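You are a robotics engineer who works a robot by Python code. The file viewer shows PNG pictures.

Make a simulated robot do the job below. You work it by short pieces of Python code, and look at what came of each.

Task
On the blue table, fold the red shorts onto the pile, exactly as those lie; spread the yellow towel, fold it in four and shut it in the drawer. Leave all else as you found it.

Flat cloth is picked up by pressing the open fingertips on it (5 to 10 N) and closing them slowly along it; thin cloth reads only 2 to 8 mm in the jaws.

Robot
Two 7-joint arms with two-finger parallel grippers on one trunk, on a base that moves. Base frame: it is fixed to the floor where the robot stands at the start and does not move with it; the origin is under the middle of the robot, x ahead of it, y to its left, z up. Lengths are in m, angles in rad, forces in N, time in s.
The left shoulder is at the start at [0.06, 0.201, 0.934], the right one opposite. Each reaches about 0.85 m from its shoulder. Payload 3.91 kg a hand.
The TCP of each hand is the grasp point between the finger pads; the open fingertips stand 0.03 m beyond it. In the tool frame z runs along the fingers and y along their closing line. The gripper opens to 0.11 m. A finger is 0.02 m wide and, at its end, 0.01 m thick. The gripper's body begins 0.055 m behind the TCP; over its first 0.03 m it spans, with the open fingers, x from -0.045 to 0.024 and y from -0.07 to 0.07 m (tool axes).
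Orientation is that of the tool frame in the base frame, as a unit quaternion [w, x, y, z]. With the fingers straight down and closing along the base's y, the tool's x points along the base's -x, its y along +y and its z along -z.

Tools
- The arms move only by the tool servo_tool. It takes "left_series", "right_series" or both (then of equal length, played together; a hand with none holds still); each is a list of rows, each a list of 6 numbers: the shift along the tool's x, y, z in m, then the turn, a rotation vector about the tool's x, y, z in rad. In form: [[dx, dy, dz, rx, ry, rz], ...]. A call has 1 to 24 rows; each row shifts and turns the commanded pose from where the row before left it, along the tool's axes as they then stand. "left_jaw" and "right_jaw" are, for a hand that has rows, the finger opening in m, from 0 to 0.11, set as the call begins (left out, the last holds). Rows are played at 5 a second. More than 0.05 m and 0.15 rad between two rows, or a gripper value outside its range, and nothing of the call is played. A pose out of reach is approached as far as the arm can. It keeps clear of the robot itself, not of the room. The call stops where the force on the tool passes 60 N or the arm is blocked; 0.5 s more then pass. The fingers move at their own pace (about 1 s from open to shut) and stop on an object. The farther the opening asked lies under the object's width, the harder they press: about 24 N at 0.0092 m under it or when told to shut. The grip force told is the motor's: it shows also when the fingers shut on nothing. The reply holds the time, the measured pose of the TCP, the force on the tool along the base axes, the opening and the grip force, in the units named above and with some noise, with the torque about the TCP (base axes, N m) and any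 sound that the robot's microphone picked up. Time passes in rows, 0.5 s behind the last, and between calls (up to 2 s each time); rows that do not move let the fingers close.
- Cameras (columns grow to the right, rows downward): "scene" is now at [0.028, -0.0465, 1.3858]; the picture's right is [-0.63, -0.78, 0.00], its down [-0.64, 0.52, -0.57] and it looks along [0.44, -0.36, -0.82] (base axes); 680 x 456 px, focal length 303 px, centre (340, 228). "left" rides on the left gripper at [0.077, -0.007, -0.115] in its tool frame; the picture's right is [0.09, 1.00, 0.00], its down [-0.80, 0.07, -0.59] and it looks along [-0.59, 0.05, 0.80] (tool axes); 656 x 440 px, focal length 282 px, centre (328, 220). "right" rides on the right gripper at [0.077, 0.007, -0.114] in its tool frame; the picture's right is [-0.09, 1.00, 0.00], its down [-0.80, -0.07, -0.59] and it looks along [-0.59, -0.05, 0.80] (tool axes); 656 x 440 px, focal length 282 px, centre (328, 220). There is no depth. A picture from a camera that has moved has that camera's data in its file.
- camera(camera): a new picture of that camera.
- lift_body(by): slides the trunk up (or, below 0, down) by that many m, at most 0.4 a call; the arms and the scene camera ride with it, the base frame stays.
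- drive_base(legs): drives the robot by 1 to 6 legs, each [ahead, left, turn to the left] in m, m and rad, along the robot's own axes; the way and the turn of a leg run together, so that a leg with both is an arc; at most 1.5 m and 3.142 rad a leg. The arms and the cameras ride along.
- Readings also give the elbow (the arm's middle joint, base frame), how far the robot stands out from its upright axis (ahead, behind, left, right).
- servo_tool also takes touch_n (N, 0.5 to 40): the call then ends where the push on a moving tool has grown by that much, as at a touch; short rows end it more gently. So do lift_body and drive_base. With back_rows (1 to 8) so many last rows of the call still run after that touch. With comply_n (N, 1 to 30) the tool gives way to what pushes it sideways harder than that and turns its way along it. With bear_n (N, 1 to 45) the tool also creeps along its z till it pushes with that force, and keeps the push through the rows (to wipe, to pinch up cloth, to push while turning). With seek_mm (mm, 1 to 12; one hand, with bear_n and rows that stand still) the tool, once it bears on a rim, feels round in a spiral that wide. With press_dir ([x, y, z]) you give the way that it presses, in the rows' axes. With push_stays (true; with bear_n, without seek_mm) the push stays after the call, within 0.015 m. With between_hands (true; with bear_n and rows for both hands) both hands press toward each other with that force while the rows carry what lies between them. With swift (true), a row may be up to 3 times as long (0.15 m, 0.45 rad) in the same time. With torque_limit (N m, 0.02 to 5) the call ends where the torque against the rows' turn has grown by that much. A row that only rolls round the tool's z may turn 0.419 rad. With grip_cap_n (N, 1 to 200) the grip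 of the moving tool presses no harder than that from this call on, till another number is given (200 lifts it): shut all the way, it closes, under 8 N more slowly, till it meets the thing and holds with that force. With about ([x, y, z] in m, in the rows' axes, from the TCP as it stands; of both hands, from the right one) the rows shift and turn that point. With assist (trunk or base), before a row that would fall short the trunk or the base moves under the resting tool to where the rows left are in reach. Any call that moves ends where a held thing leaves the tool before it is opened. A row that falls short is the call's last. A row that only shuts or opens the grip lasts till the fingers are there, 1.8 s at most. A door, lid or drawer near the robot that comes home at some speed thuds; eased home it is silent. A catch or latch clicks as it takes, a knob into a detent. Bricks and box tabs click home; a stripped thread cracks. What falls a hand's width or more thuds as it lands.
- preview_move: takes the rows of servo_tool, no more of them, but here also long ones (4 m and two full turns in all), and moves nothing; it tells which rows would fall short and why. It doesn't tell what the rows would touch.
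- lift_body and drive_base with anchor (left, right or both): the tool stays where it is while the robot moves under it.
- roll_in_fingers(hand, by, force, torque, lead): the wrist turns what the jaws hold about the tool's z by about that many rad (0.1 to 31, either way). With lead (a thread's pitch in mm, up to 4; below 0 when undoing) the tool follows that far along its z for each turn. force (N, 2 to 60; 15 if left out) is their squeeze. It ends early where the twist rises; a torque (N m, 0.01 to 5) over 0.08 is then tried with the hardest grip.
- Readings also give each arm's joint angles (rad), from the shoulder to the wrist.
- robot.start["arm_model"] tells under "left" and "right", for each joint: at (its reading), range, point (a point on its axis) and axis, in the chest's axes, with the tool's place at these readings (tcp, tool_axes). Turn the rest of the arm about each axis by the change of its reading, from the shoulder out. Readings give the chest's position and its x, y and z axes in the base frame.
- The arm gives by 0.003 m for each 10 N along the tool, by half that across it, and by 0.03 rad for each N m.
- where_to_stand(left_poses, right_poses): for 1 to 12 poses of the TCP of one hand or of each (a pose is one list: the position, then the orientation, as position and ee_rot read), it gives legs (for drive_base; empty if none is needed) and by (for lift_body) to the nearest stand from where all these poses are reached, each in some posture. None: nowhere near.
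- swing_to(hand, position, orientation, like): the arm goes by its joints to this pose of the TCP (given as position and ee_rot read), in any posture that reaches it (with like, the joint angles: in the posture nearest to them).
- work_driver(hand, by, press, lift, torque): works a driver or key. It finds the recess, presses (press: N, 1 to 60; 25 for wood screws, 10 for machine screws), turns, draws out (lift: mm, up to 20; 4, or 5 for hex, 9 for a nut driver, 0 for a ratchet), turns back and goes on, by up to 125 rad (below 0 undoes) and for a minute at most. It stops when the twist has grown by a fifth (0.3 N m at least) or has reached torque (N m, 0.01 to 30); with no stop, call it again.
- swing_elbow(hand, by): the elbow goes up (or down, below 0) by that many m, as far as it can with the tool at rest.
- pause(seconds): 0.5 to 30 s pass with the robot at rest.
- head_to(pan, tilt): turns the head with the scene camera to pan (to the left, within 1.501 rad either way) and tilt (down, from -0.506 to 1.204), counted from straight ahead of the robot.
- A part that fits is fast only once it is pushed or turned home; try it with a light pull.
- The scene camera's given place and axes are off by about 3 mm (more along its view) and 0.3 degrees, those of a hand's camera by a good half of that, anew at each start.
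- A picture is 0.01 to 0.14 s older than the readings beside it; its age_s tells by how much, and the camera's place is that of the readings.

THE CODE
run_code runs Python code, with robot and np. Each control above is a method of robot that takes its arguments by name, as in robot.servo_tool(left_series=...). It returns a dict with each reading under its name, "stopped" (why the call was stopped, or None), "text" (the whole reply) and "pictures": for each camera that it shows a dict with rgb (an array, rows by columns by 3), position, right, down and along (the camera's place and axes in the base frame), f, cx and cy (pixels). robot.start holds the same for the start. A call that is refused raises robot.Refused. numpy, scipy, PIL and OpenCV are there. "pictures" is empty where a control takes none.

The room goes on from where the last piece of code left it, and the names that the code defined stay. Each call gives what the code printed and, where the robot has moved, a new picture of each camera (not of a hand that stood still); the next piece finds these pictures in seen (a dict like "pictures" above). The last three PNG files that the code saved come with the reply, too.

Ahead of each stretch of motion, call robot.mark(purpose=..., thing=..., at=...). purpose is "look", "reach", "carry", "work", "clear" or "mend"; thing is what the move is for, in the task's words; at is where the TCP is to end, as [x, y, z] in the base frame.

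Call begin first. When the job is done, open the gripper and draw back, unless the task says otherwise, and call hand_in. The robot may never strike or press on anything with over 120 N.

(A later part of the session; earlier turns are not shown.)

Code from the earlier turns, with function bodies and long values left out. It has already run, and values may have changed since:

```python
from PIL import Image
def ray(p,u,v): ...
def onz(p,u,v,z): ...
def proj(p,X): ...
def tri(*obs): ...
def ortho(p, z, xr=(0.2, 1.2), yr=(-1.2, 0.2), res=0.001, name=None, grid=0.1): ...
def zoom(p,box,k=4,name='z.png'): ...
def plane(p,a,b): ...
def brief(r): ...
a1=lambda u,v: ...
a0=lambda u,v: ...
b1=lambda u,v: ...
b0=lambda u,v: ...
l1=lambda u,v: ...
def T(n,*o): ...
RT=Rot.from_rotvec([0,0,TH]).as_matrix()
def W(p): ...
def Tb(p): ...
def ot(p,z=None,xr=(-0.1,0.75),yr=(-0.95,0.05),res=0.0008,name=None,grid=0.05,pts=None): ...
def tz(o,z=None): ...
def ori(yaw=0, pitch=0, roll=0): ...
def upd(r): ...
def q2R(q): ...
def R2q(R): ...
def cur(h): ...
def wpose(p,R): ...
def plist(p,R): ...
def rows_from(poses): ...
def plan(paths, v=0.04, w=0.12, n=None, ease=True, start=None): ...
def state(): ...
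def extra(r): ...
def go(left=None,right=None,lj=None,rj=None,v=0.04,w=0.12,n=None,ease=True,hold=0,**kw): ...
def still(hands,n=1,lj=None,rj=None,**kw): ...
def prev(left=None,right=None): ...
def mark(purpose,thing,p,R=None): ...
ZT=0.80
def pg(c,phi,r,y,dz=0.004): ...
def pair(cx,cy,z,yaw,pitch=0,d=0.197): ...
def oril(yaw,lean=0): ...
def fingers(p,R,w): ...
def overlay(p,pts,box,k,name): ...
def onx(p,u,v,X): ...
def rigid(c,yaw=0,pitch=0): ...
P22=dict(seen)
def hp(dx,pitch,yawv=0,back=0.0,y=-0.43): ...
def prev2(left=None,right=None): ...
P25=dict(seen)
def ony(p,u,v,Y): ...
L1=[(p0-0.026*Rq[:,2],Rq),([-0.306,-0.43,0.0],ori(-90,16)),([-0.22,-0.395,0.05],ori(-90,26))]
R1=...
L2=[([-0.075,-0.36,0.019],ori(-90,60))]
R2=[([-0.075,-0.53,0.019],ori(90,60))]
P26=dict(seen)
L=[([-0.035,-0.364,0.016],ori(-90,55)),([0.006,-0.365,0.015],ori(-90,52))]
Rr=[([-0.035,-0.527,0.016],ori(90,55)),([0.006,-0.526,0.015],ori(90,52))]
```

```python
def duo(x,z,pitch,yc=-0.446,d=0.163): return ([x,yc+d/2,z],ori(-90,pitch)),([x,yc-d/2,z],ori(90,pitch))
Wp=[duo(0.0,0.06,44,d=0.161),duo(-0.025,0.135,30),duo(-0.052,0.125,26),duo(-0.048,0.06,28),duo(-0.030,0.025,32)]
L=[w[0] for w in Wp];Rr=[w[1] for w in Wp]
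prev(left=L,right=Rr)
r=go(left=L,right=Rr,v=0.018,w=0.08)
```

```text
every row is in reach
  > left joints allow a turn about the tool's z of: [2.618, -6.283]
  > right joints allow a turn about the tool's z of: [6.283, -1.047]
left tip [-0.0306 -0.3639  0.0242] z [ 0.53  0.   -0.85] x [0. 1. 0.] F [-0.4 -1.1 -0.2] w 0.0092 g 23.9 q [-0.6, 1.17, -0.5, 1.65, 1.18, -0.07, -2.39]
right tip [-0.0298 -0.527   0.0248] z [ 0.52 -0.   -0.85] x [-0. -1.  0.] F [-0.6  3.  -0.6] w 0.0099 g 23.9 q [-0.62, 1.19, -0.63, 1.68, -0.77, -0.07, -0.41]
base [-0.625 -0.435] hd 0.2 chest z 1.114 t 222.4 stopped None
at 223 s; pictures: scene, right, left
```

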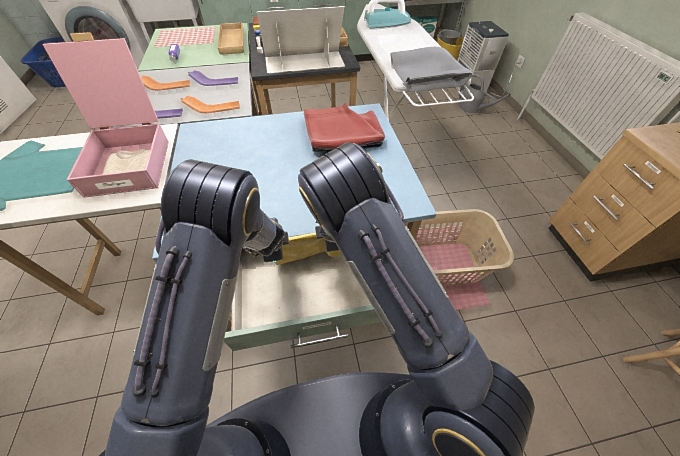

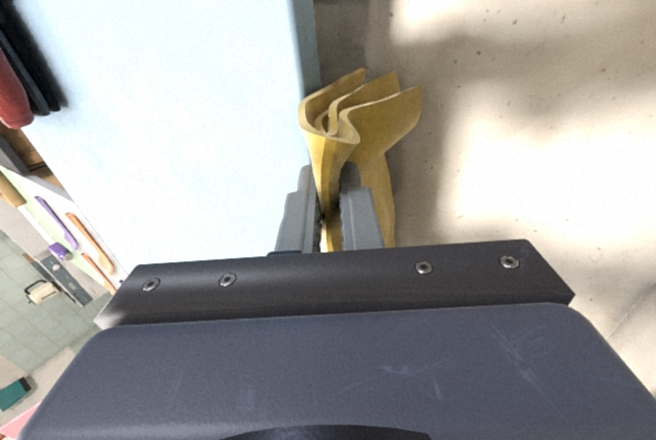

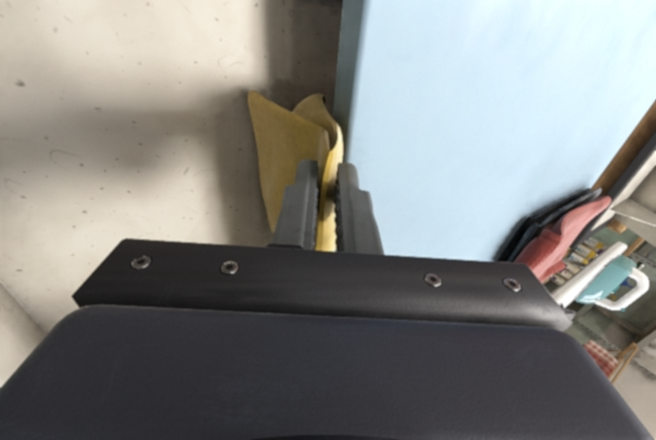

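```python
Wp=[duo(-0.065,-0.002,33),duo(-0.11,-0.025,33),duo(-0.148,-0.052,30)]
L=[w[0] for w in Wp];Rr=[w[1] for w in Wp]
prev(left=L,right=Rr)
r=go(left=L,right=Rr,v=0.018,w=0.08)
```

```text
every row is in reach
  > left joints allow a turn about the tool's z of: [0.175, -6.283]
  > right joints allow a turn about the tool's z of: [6.283, -0.175]
left tip [-0.1471 -0.3642 -0.0525] z [ 0.51 -0.   -0.86] x [ 0.  1. -0.] F [-0.3 -0.8  0. ] w 0.0092 g 23.8 q [-0.28, 1.23, -0.05, 1.95, 0.7, -0.62, -2.09]
right tip [-0.1478 -0.5274 -0.0526] z [ 0.51  0.01 -0.86] x [ 0.   -1.   -0.01] F [-0.3  2.7 -0.5] w 0.0099 g 24.0 q [-0.9, 1.54, -0.82, 1.99, -0.4, -0.52, -0.39]
base [-0.625 -0.435] hd 0.2 chest z 1.1132 t 226.8 stopped None
at 227 s; pictures: scene, right, left
```

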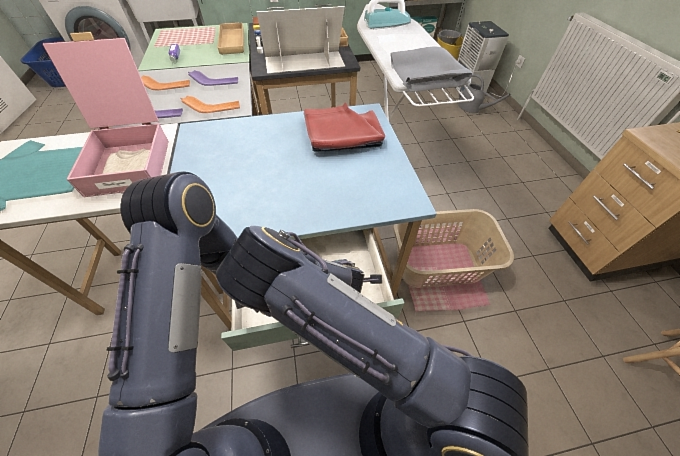

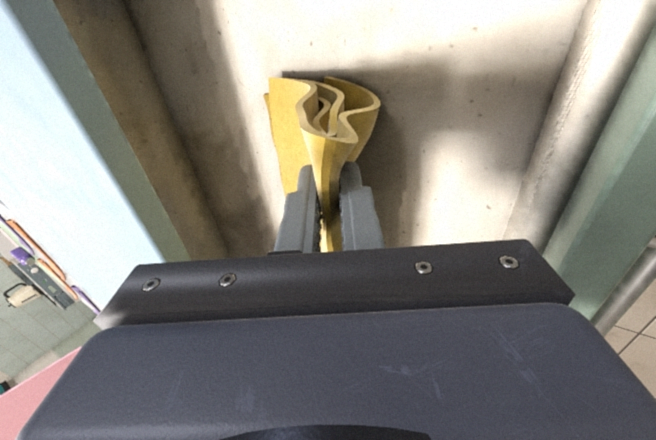

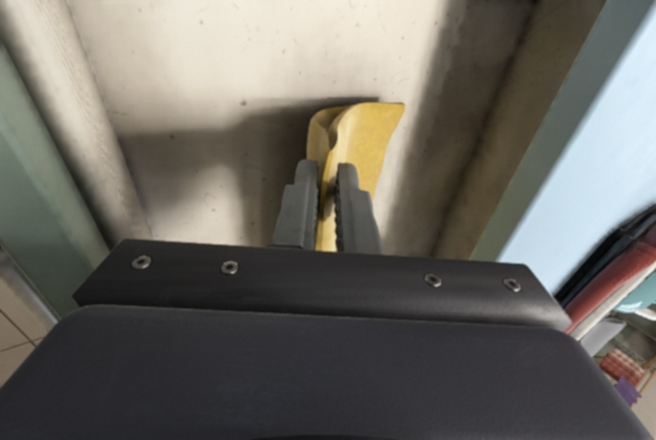

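```python
Wp=[duo(-0.166,-0.071,19),duo(-0.178,-0.093,8,d=0.162)]
L=[w[0] for w in Wp];Rr=[w[1] for w in Wp]
r=go(left=L,right=Rr,v=0.012,w=0.07)
mark("clear","yellow towel",[-0.19,-0.526,0.02],ori(90,8))
r=still(['left','right'],n=1,lj=0.042,rj=0.042)
```

```text
> left joints allow a turn about the tool's z of: [2.967, -1.396]
  > right joints allow a turn about the tool's z of: [2.618, -2.967]
left tip [-0.1779 -0.3656 -0.093 ] z [ 0.14  0.   -0.99] x [-0.  1.  0.] F [-0.1  0.2  0.9] w 0.009 g 24.1 q [-0.7, 1.43, -0.61, 1.74, 1.26, 0.24, -2.28]
right tip [-0.1781 -0.5274 -0.0934] z [ 0.13 -0.   -0.99] x [ 0. -1.  0.] F [0.1 0.2 0.2] w 0.0099 g 23.9 q [-0.38, 1.28, -0.32, 1.78, -0.89, 0.1, -0.42]
base [-0.625 -0.435] hd 0.2 chest z 1.1143 t 229.6 stopped None
  > left joints allow a turn about the tool's z of: [2.967, -1.222]
  > right joints allow a turn about the tool's z of: [2.618, -2.967]
left tip [-0.1781 -0.3655 -0.0936] z [ 0.13  0.   -0.99] x [-0.  1.  0.] F [-0.2  0.8  0. ] w 0.042 g 0.0 q [-0.7, 1.43, -0.61, 1.74, 1.26, 0.24, -2.28]
right tip [-0.1789 -0.5272 -0.0934] z [ 0.13 -0.   -0.99] x [ 0. -1.  0.] F [-0.3 -0.1 -0.4] w 0.0418 g 0.1 q [-0.38, 1.28, -0.32, 1.78, -0.89, 0.1, -0.42]
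base [-0.625 -0.435] hd 0.2 chest z 1.1143 t 231.0 stopped None
at 231 s; pictures: scene, right, left
```

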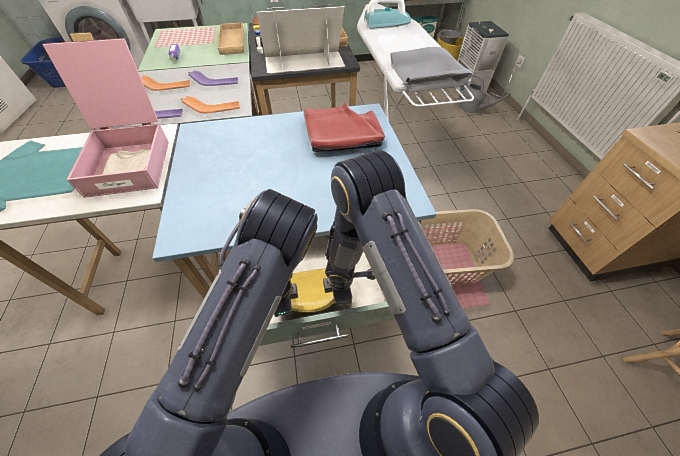

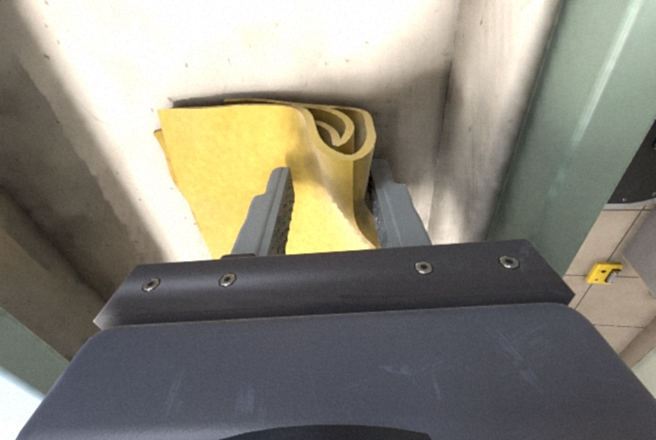

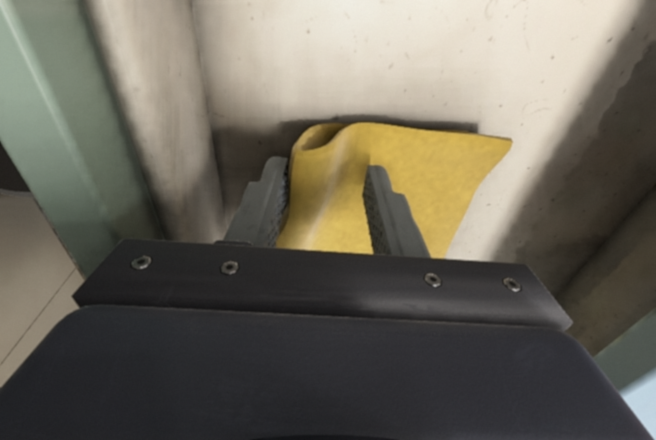

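```python
Wp=[duo(-0.192,-0.089,5),duo(-0.198,-0.06,5),duo(-0.19,0.03,8,d=0.18)]
L=[w[0] for w in Wp];Rr=[w[1] for w in Wp]
r=go(left=L,right=Rr,v=0.018,w=0.07)
```

```text
> left joints allow a turn about the tool's z of: [2.793, -4.887]
  > right joints allow a turn about the tool's z of: [2.793, -2.793]
left tip [-0.1908 -0.3559  0.0309] z [ 0.14 -0.   -0.99] x [0. 1. 0.] F [0.1 1.  0. ] w 0.042 g 0.0 q [-0.96, 1.19, -0.87, 1.94, 1.08, 0.48, -2.11]
right tip [-0.1903 -0.5366  0.0303] z [ 0.14  0.   -0.99] x [ 0. -1. -0.] F [-0.1  0.  -0.5] w 0.0418 g 0.1 q [-0.33, 0.87, -0.15, 1.98, -0.86, 0.34, -0.54]
base [-0.625 -0.435] hd 0.2 chest z 1.1144 t 233.4 stopped None
at 233 s; pictures: scene, right, left
```

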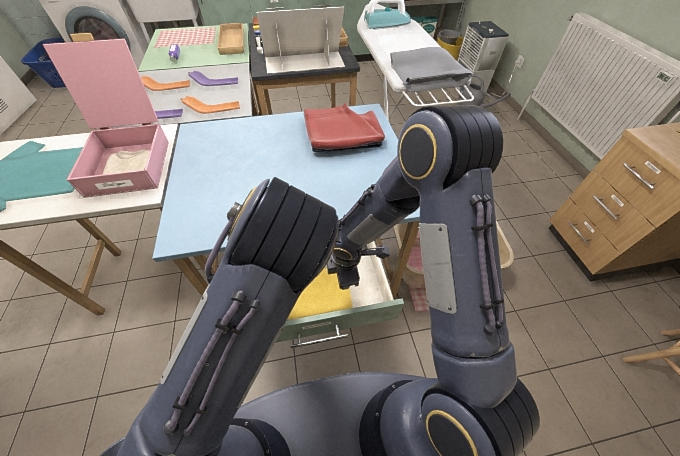

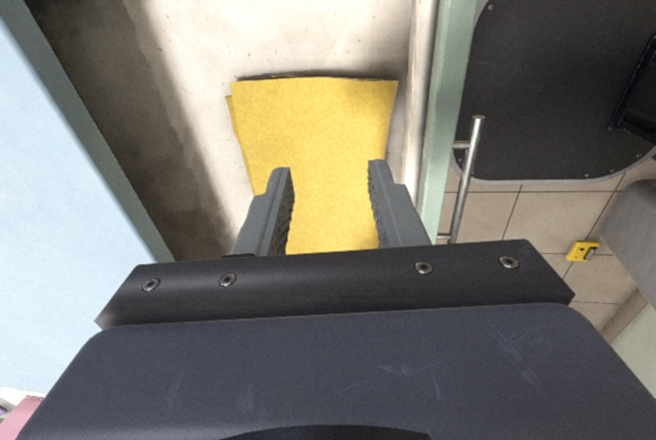

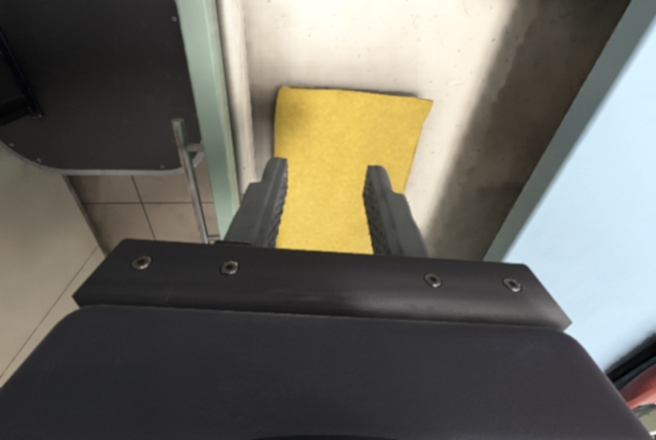

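```python
P27=dict(seen)
kw=dict(z=0.69,xr=(-0.30,0.0),yr=(-0.64,-0.26),res=0.0006)
A=ot(P27['left'],**kw);B=ot(P27['right'],**kw)
I=Image.new('RGB',(A.width*2,A.height));I.paste(A,(0,0));I.paste(B,(A.width,0));I.save('a.png')
zoom(P27['right'],(200,50,430,260),5,'b.png')
print(Tb(T('far left',(P27['left'],433,101),(P27['left'],433,101),(P27['scene'],*proj(P27['scene'],onz(P27['left'],433,101,0.70))))))
```

```text
far left [ 0.2977 -0.3748  0.7   ] [[0.0, -0.0], [0.0, -0.0], [-0.0, -0.0]]
[-0.06891666 -0.34014411  0.70001943]
at 233 s; pictures: a.png, b.png
```

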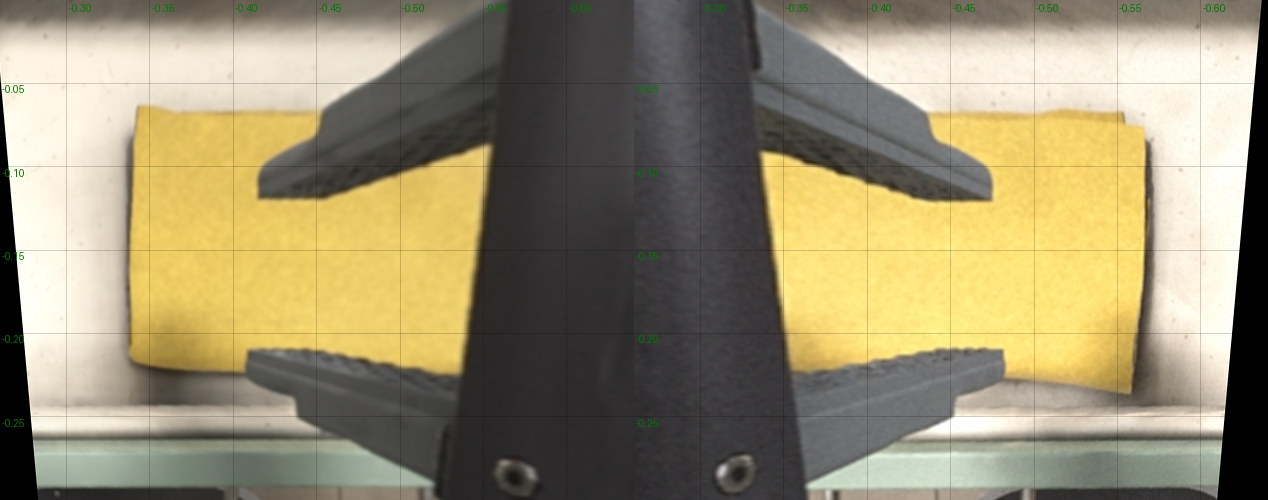

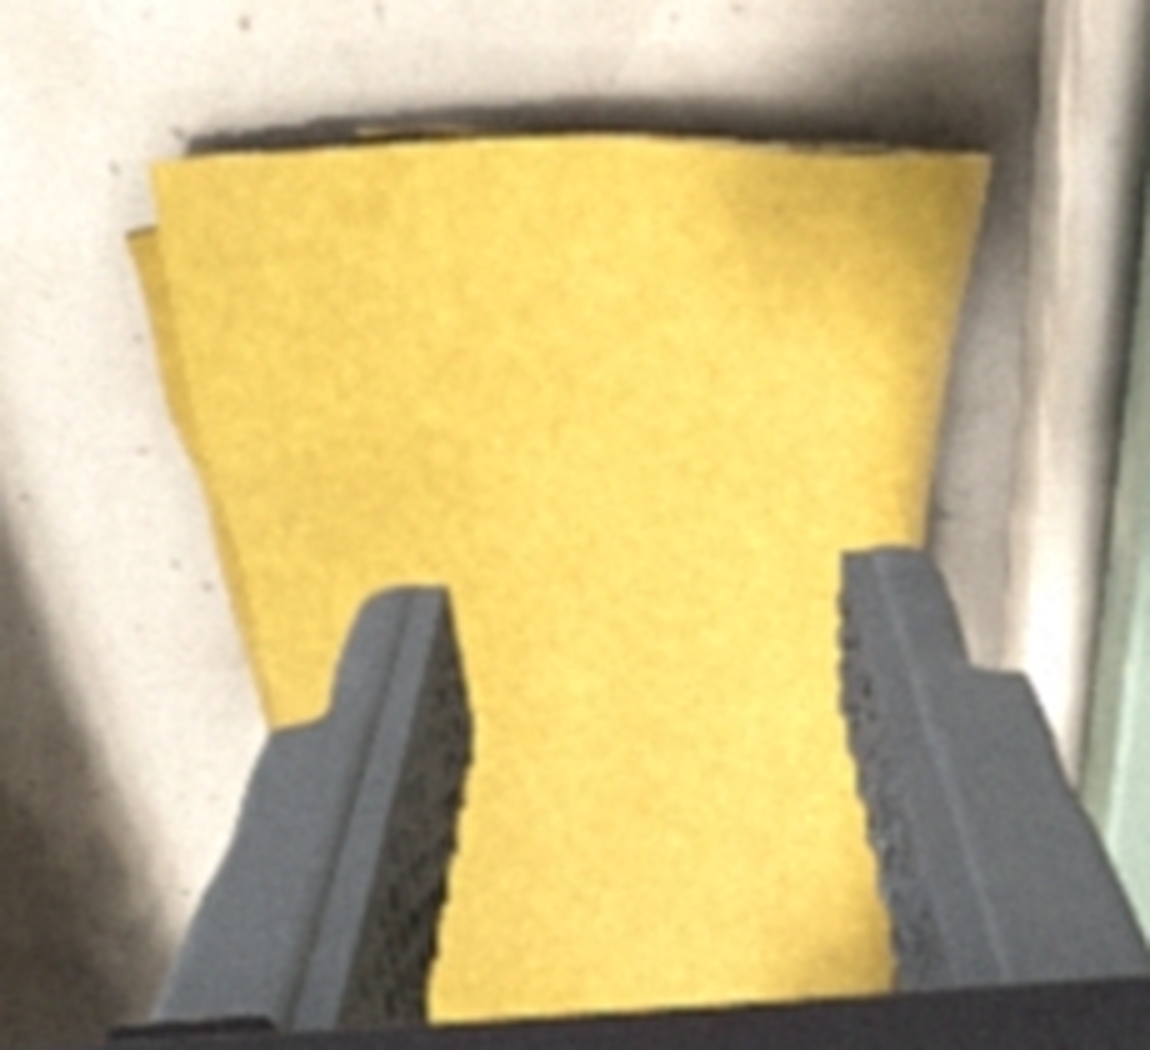

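```python
def shifted(p,d):
    q=dict(p);q['position']=np.array(p['position'])+RT@np.array(d);return q
Rp=shifted(P27['right'],np.array([-0.1789,-0.5272,-0.0934])-[-0.1903,-0.5366,0.0303])
Lp=shifted(P27['left'],np.array([-0.1781,-0.3655,-0.0936])-[-0.1908,-0.3559,0.0309])
print('L4',Tb(T('4',(Rp,158,109),(P27['right'],230.3,82.5))))
print('L3',Tb(T('3',(Rp,154,131),(P27['right'],225.3,96.6))))
print('L1',tz((Rp,224,100),0.68),tz((P27['right'],271,76),0.68))
print('left top',Tb(T('lt',(Lp,512,140),(P27['left'],433,101))),'left bottom',tz((Lp,478,125),0.68))
a=np.array(Image.fromarray(P27['right']['rgb']).crop((215,60,410,110)).resize((1560,400),Image.LANCZOS)).astype(float)/255
Image.fromarray((a**0.6*255).astype(np.uint8)).save('a.png')
a=np.array(Image.fromarray(P27['left']['rgb']).crop((260,70,455,120)).resize((1560,400),Image.LANCZOS)).astype(float)/255
Image.fromarray((a**0.6*255).astype(np.uint8)).save('b.png')
```

```text
4 [ 0.3259 -0.599   0.6903] [[0.1, 0.0], [0.0, -0.1]]
L4 [-0.07663336 -0.56602975  0.69026655]
3 [ 0.3326 -0.5852  0.691 ] [[-0.2, -0.4], [0.2, 0.2]]
L3 [-0.06775766 -0.5534647   0.69096551]
L1 [-0.115 -0.567] [-0.115 -0.567]
lt [ 0.2936 -0.3737  0.7072] [[-0.1, 0.0], [0.0, -0.1]]
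left top [-0.07287935 -0.33846203  0.70724221] left bottom [-0.077 -0.339]
at 233 s; pictures: a.png, b.png
```

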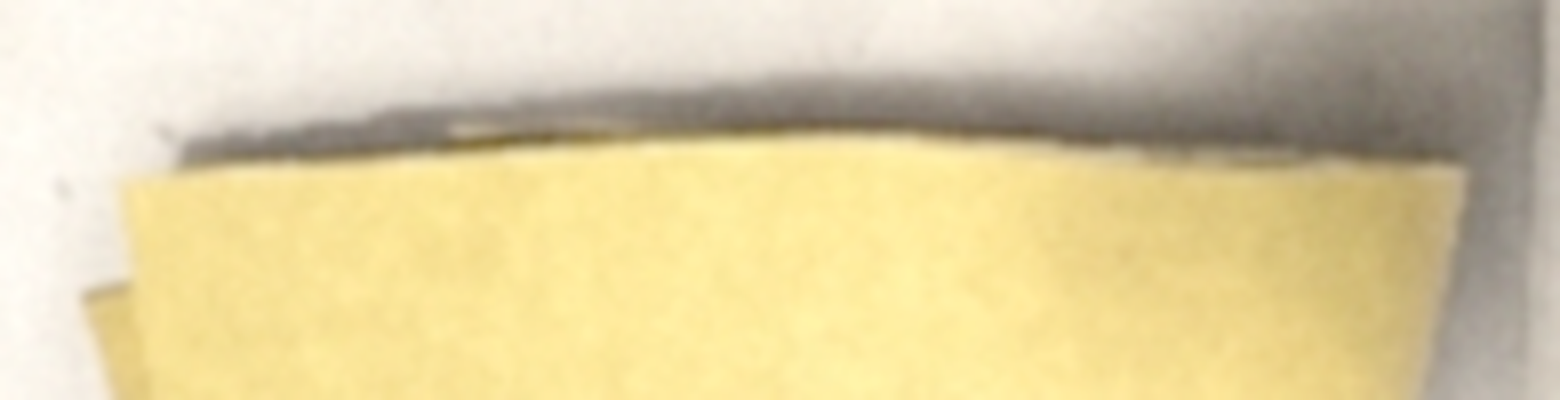

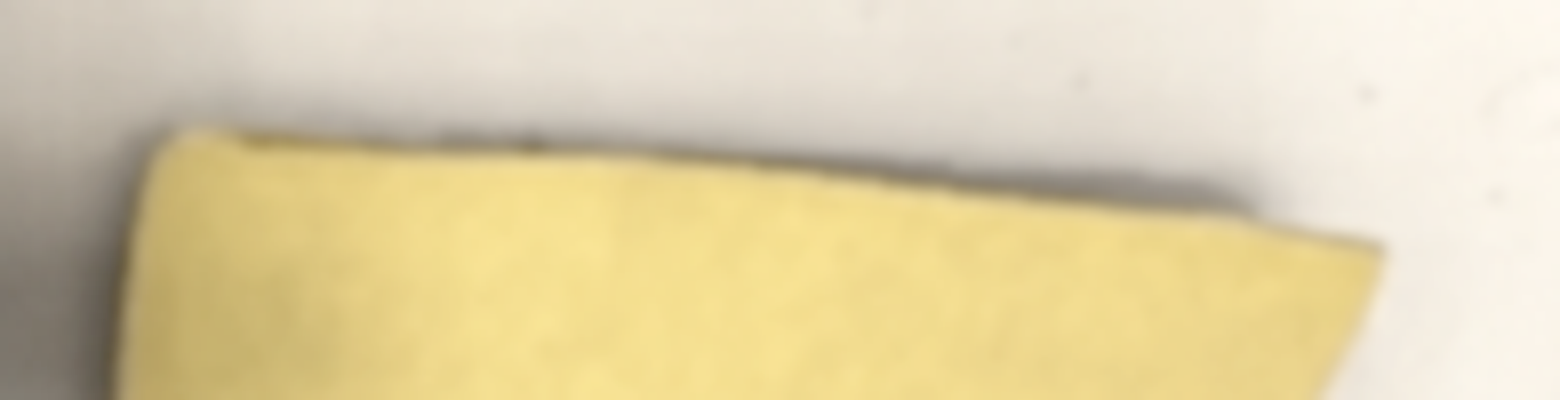

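```python
Rk=ori(90,-8)
mark("mend","yellow towel",[-0.228,-0.538,-0.106],Rk)
Rr=[([-0.195,-0.538,-0.078],Rk)]
prev(right=Rr)
r=go(right=Rr,rj=0.0,v=0.025,grip_cap_n=10)
```

```text
every row is in reach
  > right joints allow a turn about the tool's z of: [3.665, -2.443]
left tip [-0.1908 -0.356   0.0307] z [ 0.14  0.   -0.99] x [-0.  1.  0.] F [-0.2  0.8  0. ] w 0.042 g 0.1 q [-0.96, 1.19, -0.87, 1.94, 1.08, 0.48, -2.11]
right tip [-0.1957 -0.538  -0.0782] z [-0.14  0.   -0.99] x [-0.01 -1.   -0.  ] F [ 0.6 -0.7 -0.2] w 0.0139 g 0.1 q [-0.05, 1.22, 0.04, 1.64, -0.72, 0.58, -0.8]
base [-0.625 -0.435] hd 0.2 chest z 1.1144 t 235.2 stopped None
at 235 s; pictures: scene, right
```

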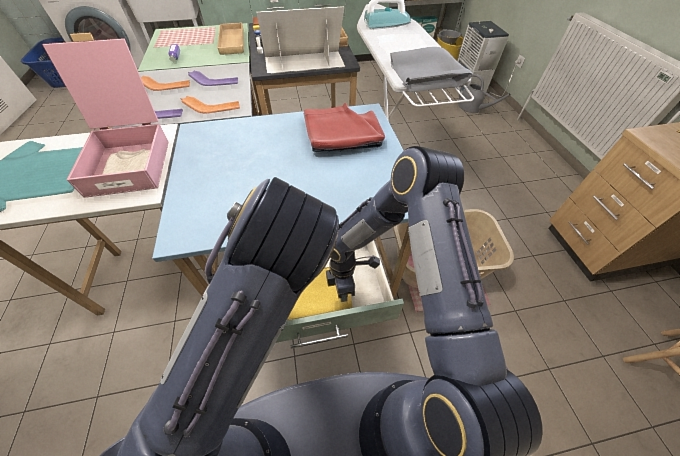

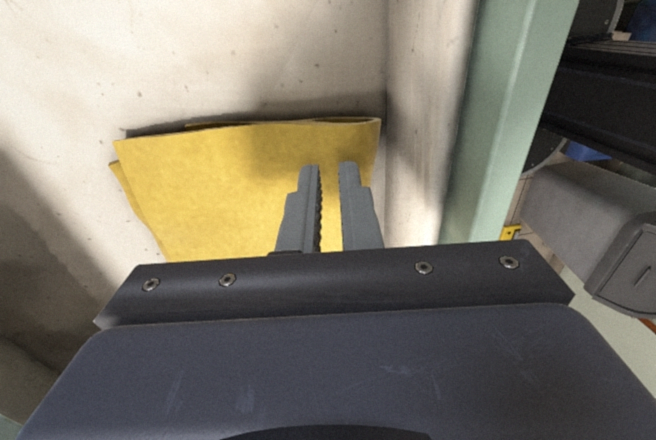

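```python
P28=dict(seen)
a=np.array(Image.fromarray(P28['right']['rgb']).crop((100,85,400,185)).resize((1500,500),Image.LANCZOS)).astype(float)/255
Image.fromarray((a**0.7*255).astype(np.uint8)).save('a.png')
a=np.array(Image.fromarray(P28['right']['rgb']).crop((280,100,400,150)).resize((1440,600),Image.LANCZOS)).astype(float)/255
Image.fromarray((a**0.7*255).astype(np.uint8)).save('b.png')
print('nose',Tb(T('n',(P28['right'],381,120),(P27['right'],398,81))))
print('L4',Tb(T('4',(P28['right'],113,142),(P27['right'],230.3,82.5))))
print('L1',Tb(T('1',(P28['right'],184,125),(P27['right'],271,76))))
print('floor speck',Tb(T('s',(P28['right'],246,62),(P27['right'],300.5,48))))
```

```text
n [ 0.1678 -0.6163  0.6931] [[0.3, -0.6], [-0.2, 0.4]]
nose [-0.2354742  -0.55806021  0.69306327]
4 [ 0.3242 -0.6002  0.6944] [[0.6, 0.2], [-0.3, -0.2]]
L4 [-0.07843726 -0.56689714  0.69437597]
1 [ 0.2878 -0.607   0.682 ] [[0.8, -0.1], [-0.4, -0.0]]
L1 [-0.11548396 -0.56784976  0.68204427]
s [ 0.2389 -0.6485  0.7709] [[2.3, 17.4], [-0.1, -8.7]]
floor speck [-0.17031656 -0.60112111  0.77085926]
at 235 s; pictures: a.png, b.png
```

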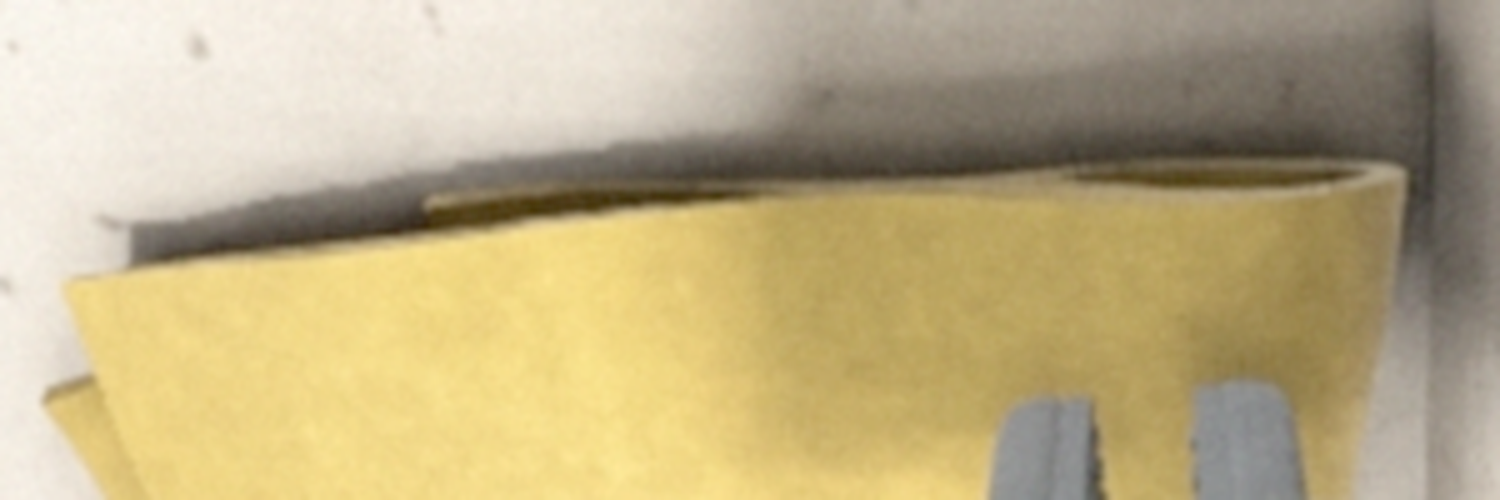

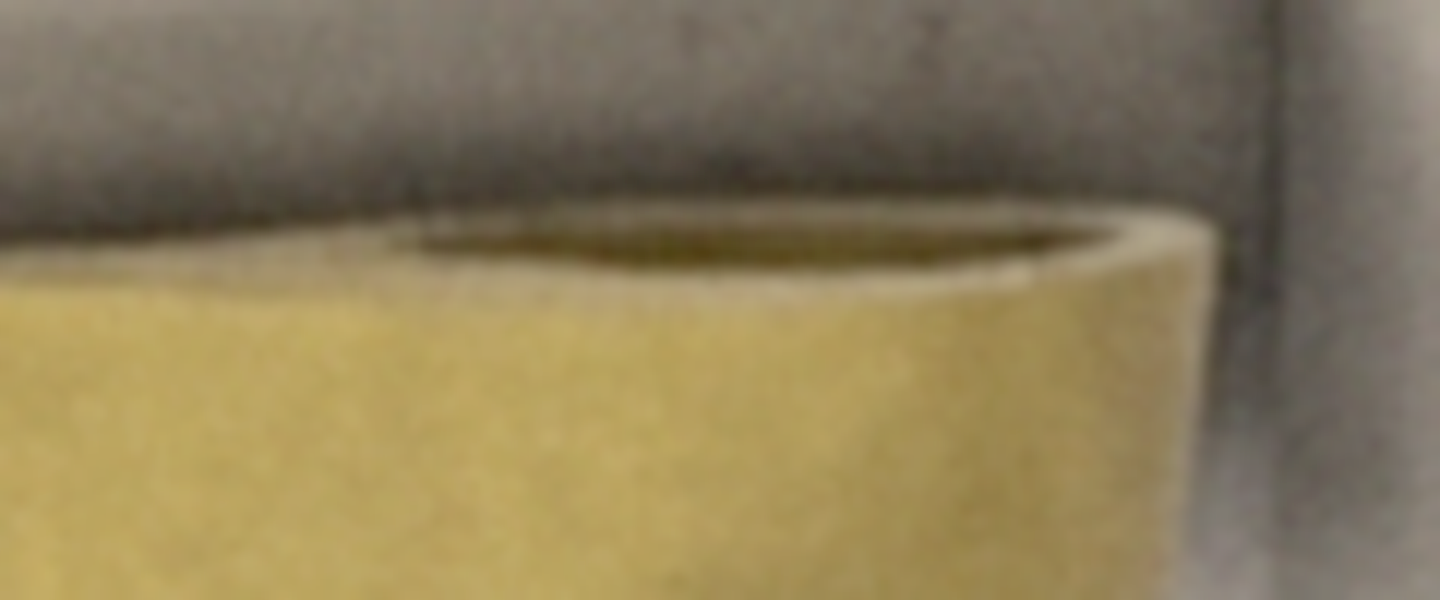

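```python
print('wall',tz((P28['right'],386,120),0.678),'crest',ony(P28['right'],343,124,-0.559),ony(P28['right'],343,117,-0.559))
r=go(right=[([-0.194,-0.540,-0.1045],Rk)],rj=0.0,v=0.012,hold=1)
r=go(right=[([-0.226,-0.540,-0.1055],Rk)],v=0.008)
```

```text
wall [-0.243 -0.552] crest [-0.211 -0.559 -0.106] [-0.214 -0.559 -0.119]
  > right joints allow a turn about the tool's z of: [3.665, -2.443]
left tip [-0.1907 -0.356   0.0306] z [ 0.14  0.   -0.99] x [-0.  1.  0.] F [-0.3  0.8 -0.1] w 0.042 g 0.1 q [-0.96, 1.19, -0.87, 1.94, 1.08, 0.48, -2.11]
right tip [-0.1939 -0.5399 -0.105 ] z [-0.14 -0.   -0.99] x [ 0.01 -1.   -0.  ] F [ 0.  -0.6  0.7] w 0.0 g 16.6 q [-0.04, 1.28, 0.02, 1.6, -0.74, 0.55, -0.8]
base [-0.625 -0.435] hd 0.2 chest z 1.1144 t 237.0 stopped None
  > right joints allow a turn about the tool's z of: [3.665, -2.618]
left tip [-0.1906 -0.3561  0.0306] z [ 0.14  0.   -0.99] x [-0.  1.  0.] F [-0.2  0.7 -0.1] w 0.042 g 0.1 q [-0.96, 1.19, -0.87, 1.94, 1.08, 0.48, -2.11]
right tip [-0.2259 -0.5399 -0.1048] z [-0.14 -0.01 -0.99] x [-0.   -1.    0.01] F [ 0.9 -0.7 -0.1] w 0.0 g 16.8 q [-0.09, 1.26, -0.04, 1.71, -0.77, 0.45, -0.72]
base [-0.625 -0.435] hd 0.2 chest z 1.1144 t 238.6 stopped None
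at 239 s; pictures: scene, right
```

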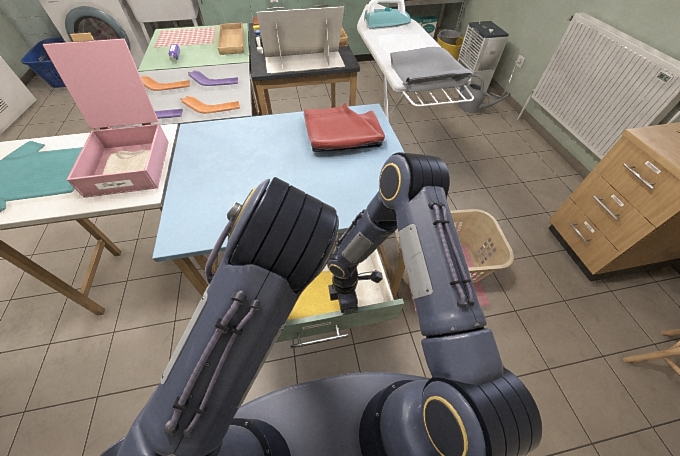

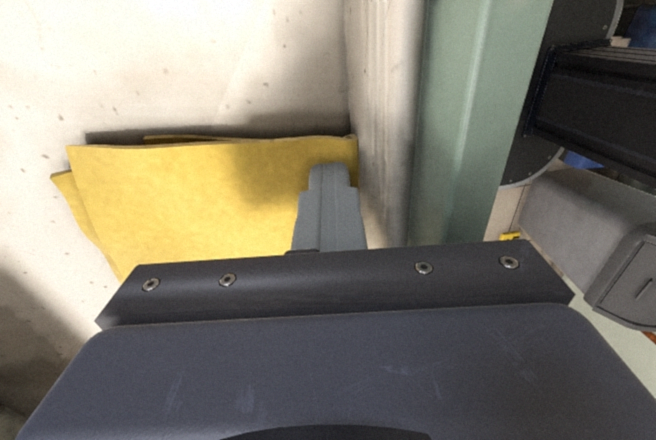

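```python
P29=dict(seen)
print('L4',tz((P29['right'],65,146),0.694),'L3',tz((P29['right'],50,174),0.691),'L1',tz((P29['right'],144,137),0.682))
a=np.array(Image.fromarray(P29['right']['rgb']).crop((40,105,380,205)).resize((1530,450),Image.LANCZOS)).astype(float)/255
Image.fromarray((a**0.7*255).astype(np.uint8)).save('a.png')
```

```text
L4 [-0.103 -0.577] L3 [-0.085 -0.564] L1 [-0.133 -0.573]
at 239 s; pictures: a.png
```

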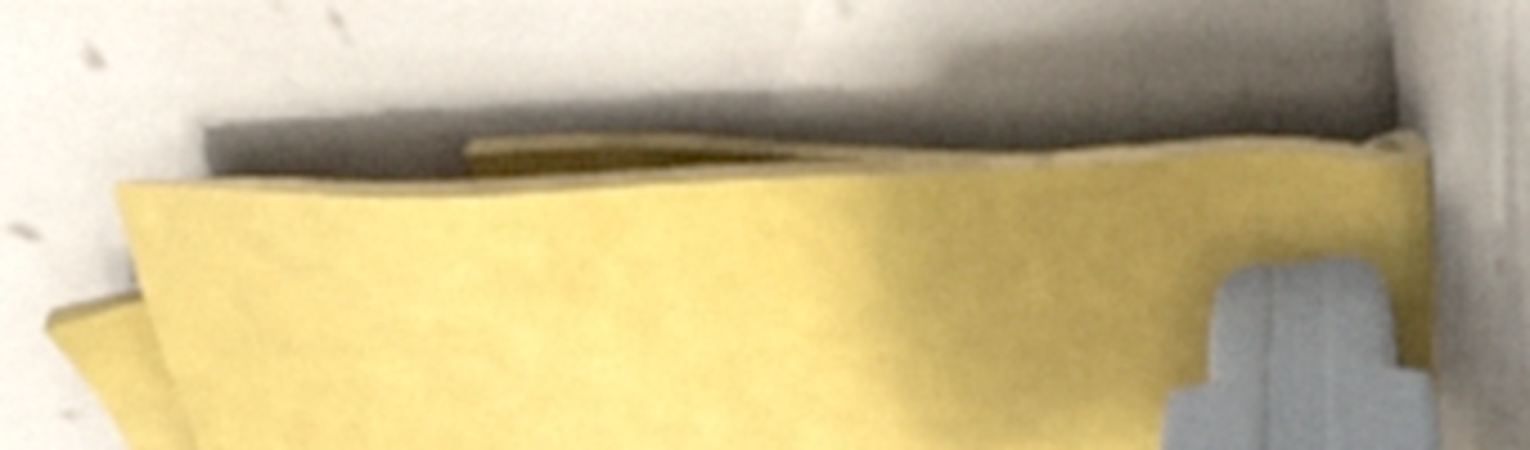

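```python
r=go(right=[([-0.224,-0.540,-0.085],Rk),([-0.185,-0.540,-0.07],Rk)],v=0.014)
```

```text
> right joints allow a turn about the tool's z of: [3.665, -2.443]
left tip [-0.1906 -0.3561  0.0306] z [ 0.14  0.   -0.99] x [-0.  1.  0.] F [ 0.   0.7 -0.1] w 0.042 g 0.0 q [-0.96, 1.19, -0.87, 1.94, 1.08, 0.48, -2.11]
right tip [-0.1848 -0.5402 -0.07  ] z [-0.14  0.   -0.99] x [-0. -1. -0.] F [ 0.3 -1.  -0.4] w 0.0 g 17.2 q [-0.04, 1.2, 0.06, 1.62, -0.71, 0.62, -0.83]
base [-0.625 -0.435] hd 0.2 chest z 1.1144 t 240.1 stopped None
at 240 s; pictures: scene, right
```

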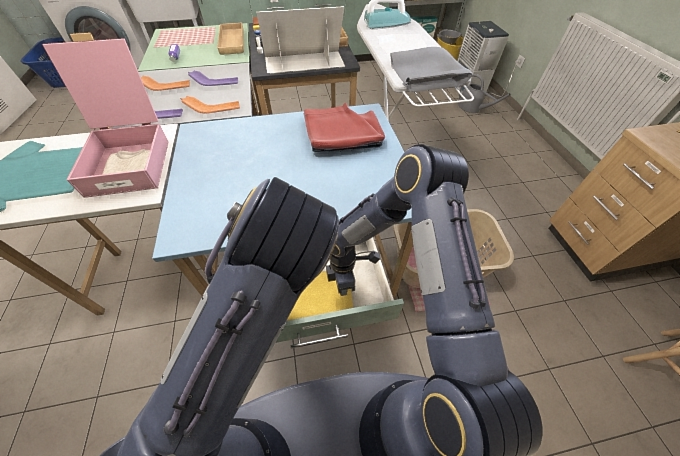

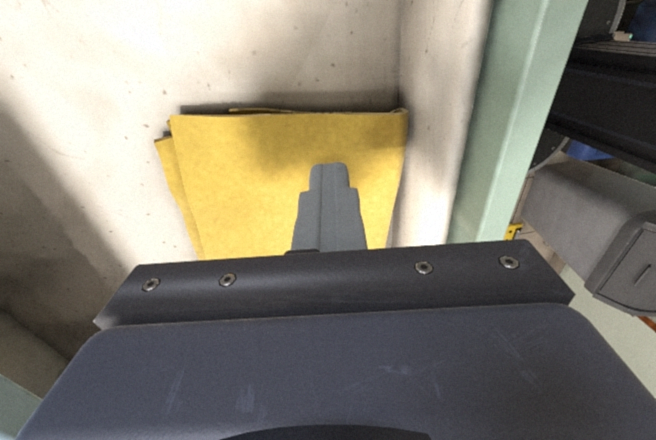

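```python
state()
from PIL import Image
for c in ('scene','left','right'):
    r=robot.camera(camera=c)
    Image.fromarray(r['pictures'][c]['rgb']).save(f'/tmp/now_{c}.png')
```

```text
left tip [-0.1906 -0.3561  0.0306] z [ 0.14  0.   -0.99] x [-0.  1.  0.] F [ 0.   0.7 -0.1] w 0.042 g 0.0 q [-0.96, 1.19, -0.87, 1.94, 1.08, 0.48, -2.11]
right tip [-0.1848 -0.5402 -0.07  ] z [-0.14  0.   -0.99] x [-0. -1. -0.] F [ 0.3 -1.  -0.4] w 0.0 g 17.2 q [-0.04, 1.2, 0.06, 1.62, -0.71, 0.62, -0.83]
base [-0.625 -0.435] hd 0.2 chest z 1.1144 t 240.1 stopped None
at 240 s; pictures: now_scene.png, now_left.png, now_right.png
```

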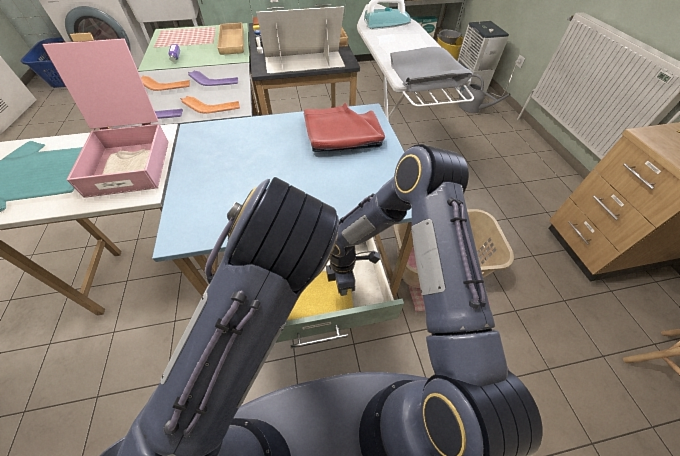

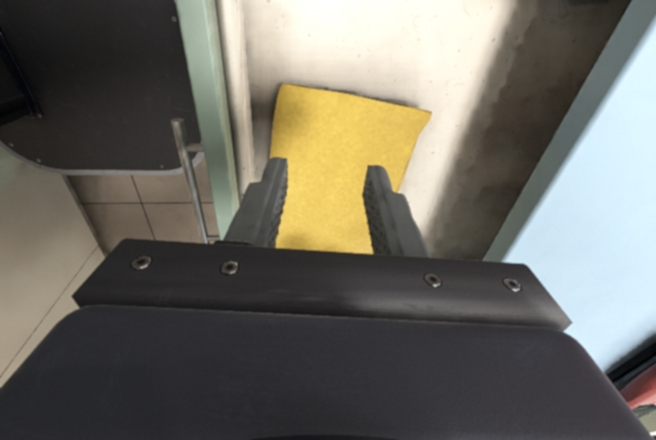

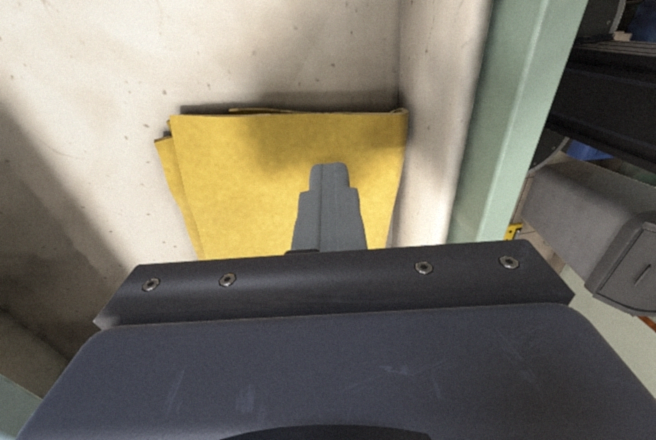

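```python
pS=robot.camera(camera='scene')['pictures']['scene']; pL=robot.camera(camera='left')['pictures']['left']
def proj(pic,p):
    w=np.array(W([p[0],p[1],p[2]+ZT]))-np.array(pic['position'])
    z=w@np.array(pic['along']);return (pic['cx']+pic['f']*(w@np.array(pic['right']))/z, pic['cy']+pic['f']*(w@np.array(pic['down']))/z)
for nm,pic in (('s',pS),('l',pL)):
    print(nm,[np.round(proj(pic,p),1).tolist() for p in ([-0.305,-0.365,-0.0915],[-0.305,-0.44,-0.0915],[-0.305,-0.526,-0.0915])])
p0,R0_=hp(-0.295,19,0,0,-0.44)
pre=hp(-0.295,19,0,0.07,-0.44)
print(p0,pre[0])
path=[hp(dx,pt,0,0,-0.44) for dx,pt in [(-0.275,25),(-0.17,31),(-0.15,38),(-0.12,48),(-0.09,57),(-0.06,65),(0,72)]]
prev2(left=[pre,(p0,R0_)]+path)
```

```text
s [[291.0, 349.1], [318.0, 343.6], [348.1, 337.5]]
l [[176.0, 119.1], [193.1, 193.4], [207.1, 254.6]]
[-0.29979091 -0.44       -0.1066283 ] [-0.32258068 -0.44       -0.040442  ]
every row is in reach
at 240 s; pictures: scene
```

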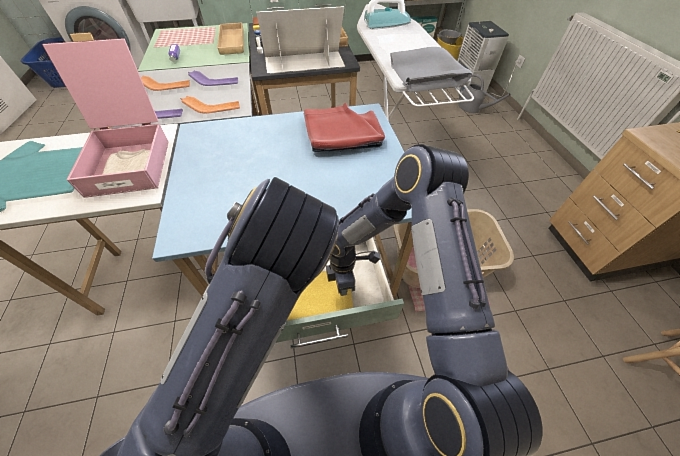

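```python
projT=proj
def proj(pic,X):
    w=np.array(X)-np.array(pic['position'])
    z=w@np.array(pic['along']);return np.array((pic['cx']+pic['f']*(w@np.array(pic['right']))/z, pic['cy']+pic['f']*(w@np.array(pic['down']))/z))
def projT(pic,p): return proj(pic,W([p[0],p[1],p[2]+ZT]))
pre=hp(-0.295,19,0,0.035,-0.44)
L=[((-0.235,-0.375,0.035),ori(-90,9)),((-0.303,-0.425,0.005),ori(-90,12)),((-0.316,-0.44,-0.045),ori(-90,17)),pre]
Rr=[((-0.18,-0.555,0.02),ori(90,-6)),((-0.185,-0.64,0.09),ori(90,-2)),((-0.195,-0.70,0.125),ori(90,0)),((-0.20,-0.72,0.135),ori(90,0))]
prev(left=L,right=Rr)
mark('reach','drawer handle',*pre)
r=go(left=L,right=Rr,lj=0.024,rj=0.06,v=0.03)
```

```text
every row is in reach
  > left joints allow a turn about the tool's z of: [3.142, -5.934]
  > right joints allow a turn about the tool's z of: [5.585, -1.92]
left tip [-0.3106 -0.4407 -0.0731] z [ 0.33 -0.   -0.94] x [-0.  1. -0.] F [-0.1  0.8  0.1] w 0.0241 g 0.0 q [-0.69, 1.37, -0.02, 2.11, 0.9, -0.6, -1.76]
right tip [-0.2001 -0.7195  0.1345] z [ 0.01 -0.   -1.  ] x [ 0.01 -1.    0.  ] F [-0.1 -0.2 -0.4] w 0.0596 g 0.1 q [0.3, 0.46, 0.16, 1.9, -0.59, 0.81, -1.31]
base [-0.625 -0.435] hd 0.2 chest z 1.1146 t 243.0 stopped None
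at 243 s; pictures: scene, right, left
```

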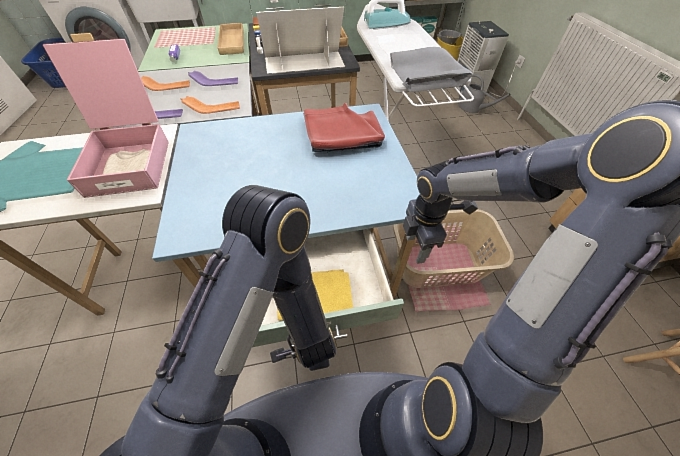

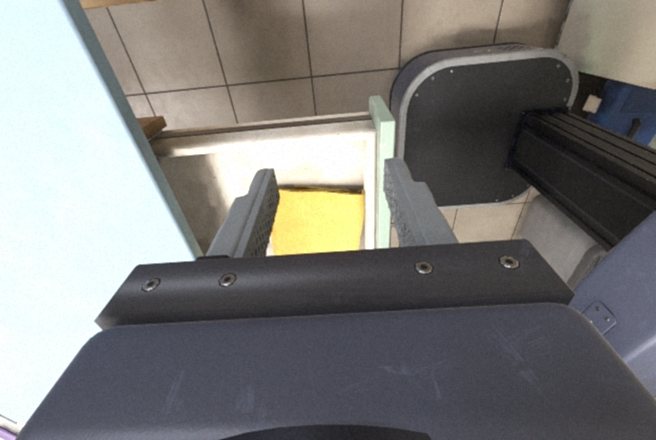

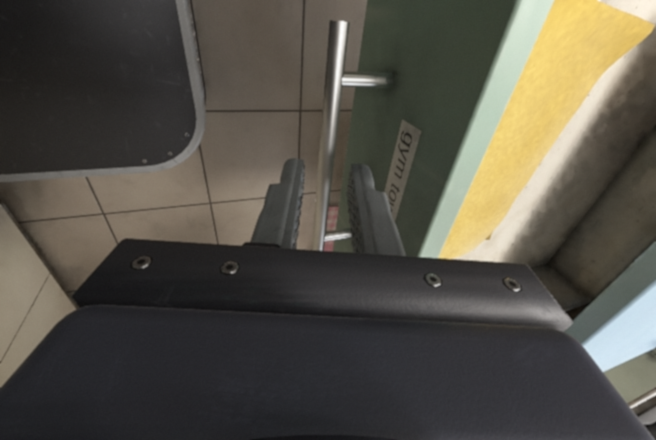

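```python
g=hp(-0.295,19,0,0,-0.44)
mark('reach','drawer handle',*g)
r=go(left=[g],n=3,touch_n=None) if False else go(left=[g],n=3)
r=still(['left'],1,lj=0.0,grip_cap_n=18)
path=[hp(dx,pt,0,0,-0.44) for dx,pt in [(-0.275,22),(-0.17,31),(-0.15,38),(-0.12,48),(-0.09,57),(-0.06,65),(-0.015,71)]]
prev(left=path)
```

```text
> left joints allow a turn about the tool's z of: [2.967, -5.934]
left tip [-0.2999 -0.44   -0.1068] z [ 0.32  0.   -0.95] x [-0.  1.  0.] F [-0.1  0.7  0. ] w 0.0241 g 0.1 q [-0.66, 1.47, -0.04, 2.02, 0.85, -0.59, -1.75]
right tip [-0.2003 -0.7204  0.1346] z [ 0. -0. -1.] x [ 0.01 -1.    0.  ] F [-0.1 -0.4 -0.3] w 0.0596 g 0.0 q [0.3, 0.46, 0.16, 1.9, -0.59, 0.81, -1.31]
base [-0.625 -0.435] hd 0.2 chest z 1.1146 t 244.1 stopped None
  > left joints allow a turn about the tool's z of: [2.967, -5.934]
left tip [-0.2994 -0.4397 -0.1068] z [ 0.32  0.   -0.95] x [0. 1. 0.] F [0.9 2.9 2. ] w 0.0099 g 17.5 q [-0.65, 1.47, -0.04, 2.02, 0.84, -0.59, -1.75]
right tip [-0.2003 -0.7202  0.1346] z [ 0. -0. -1.] x [ 0.01 -1.    0.  ] F [ 0.1 -0.1 -0.3] w 0.0596 g 0.0 q [0.3, 0.46, 0.16, 1.9, -0.59, 0.81, -1.31]
base [-0.625 -0.435] hd 0.2 chest z 1.1146 t 245.3 stopped None
every row is in reach
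at 245 s; pictures: scene, left
```

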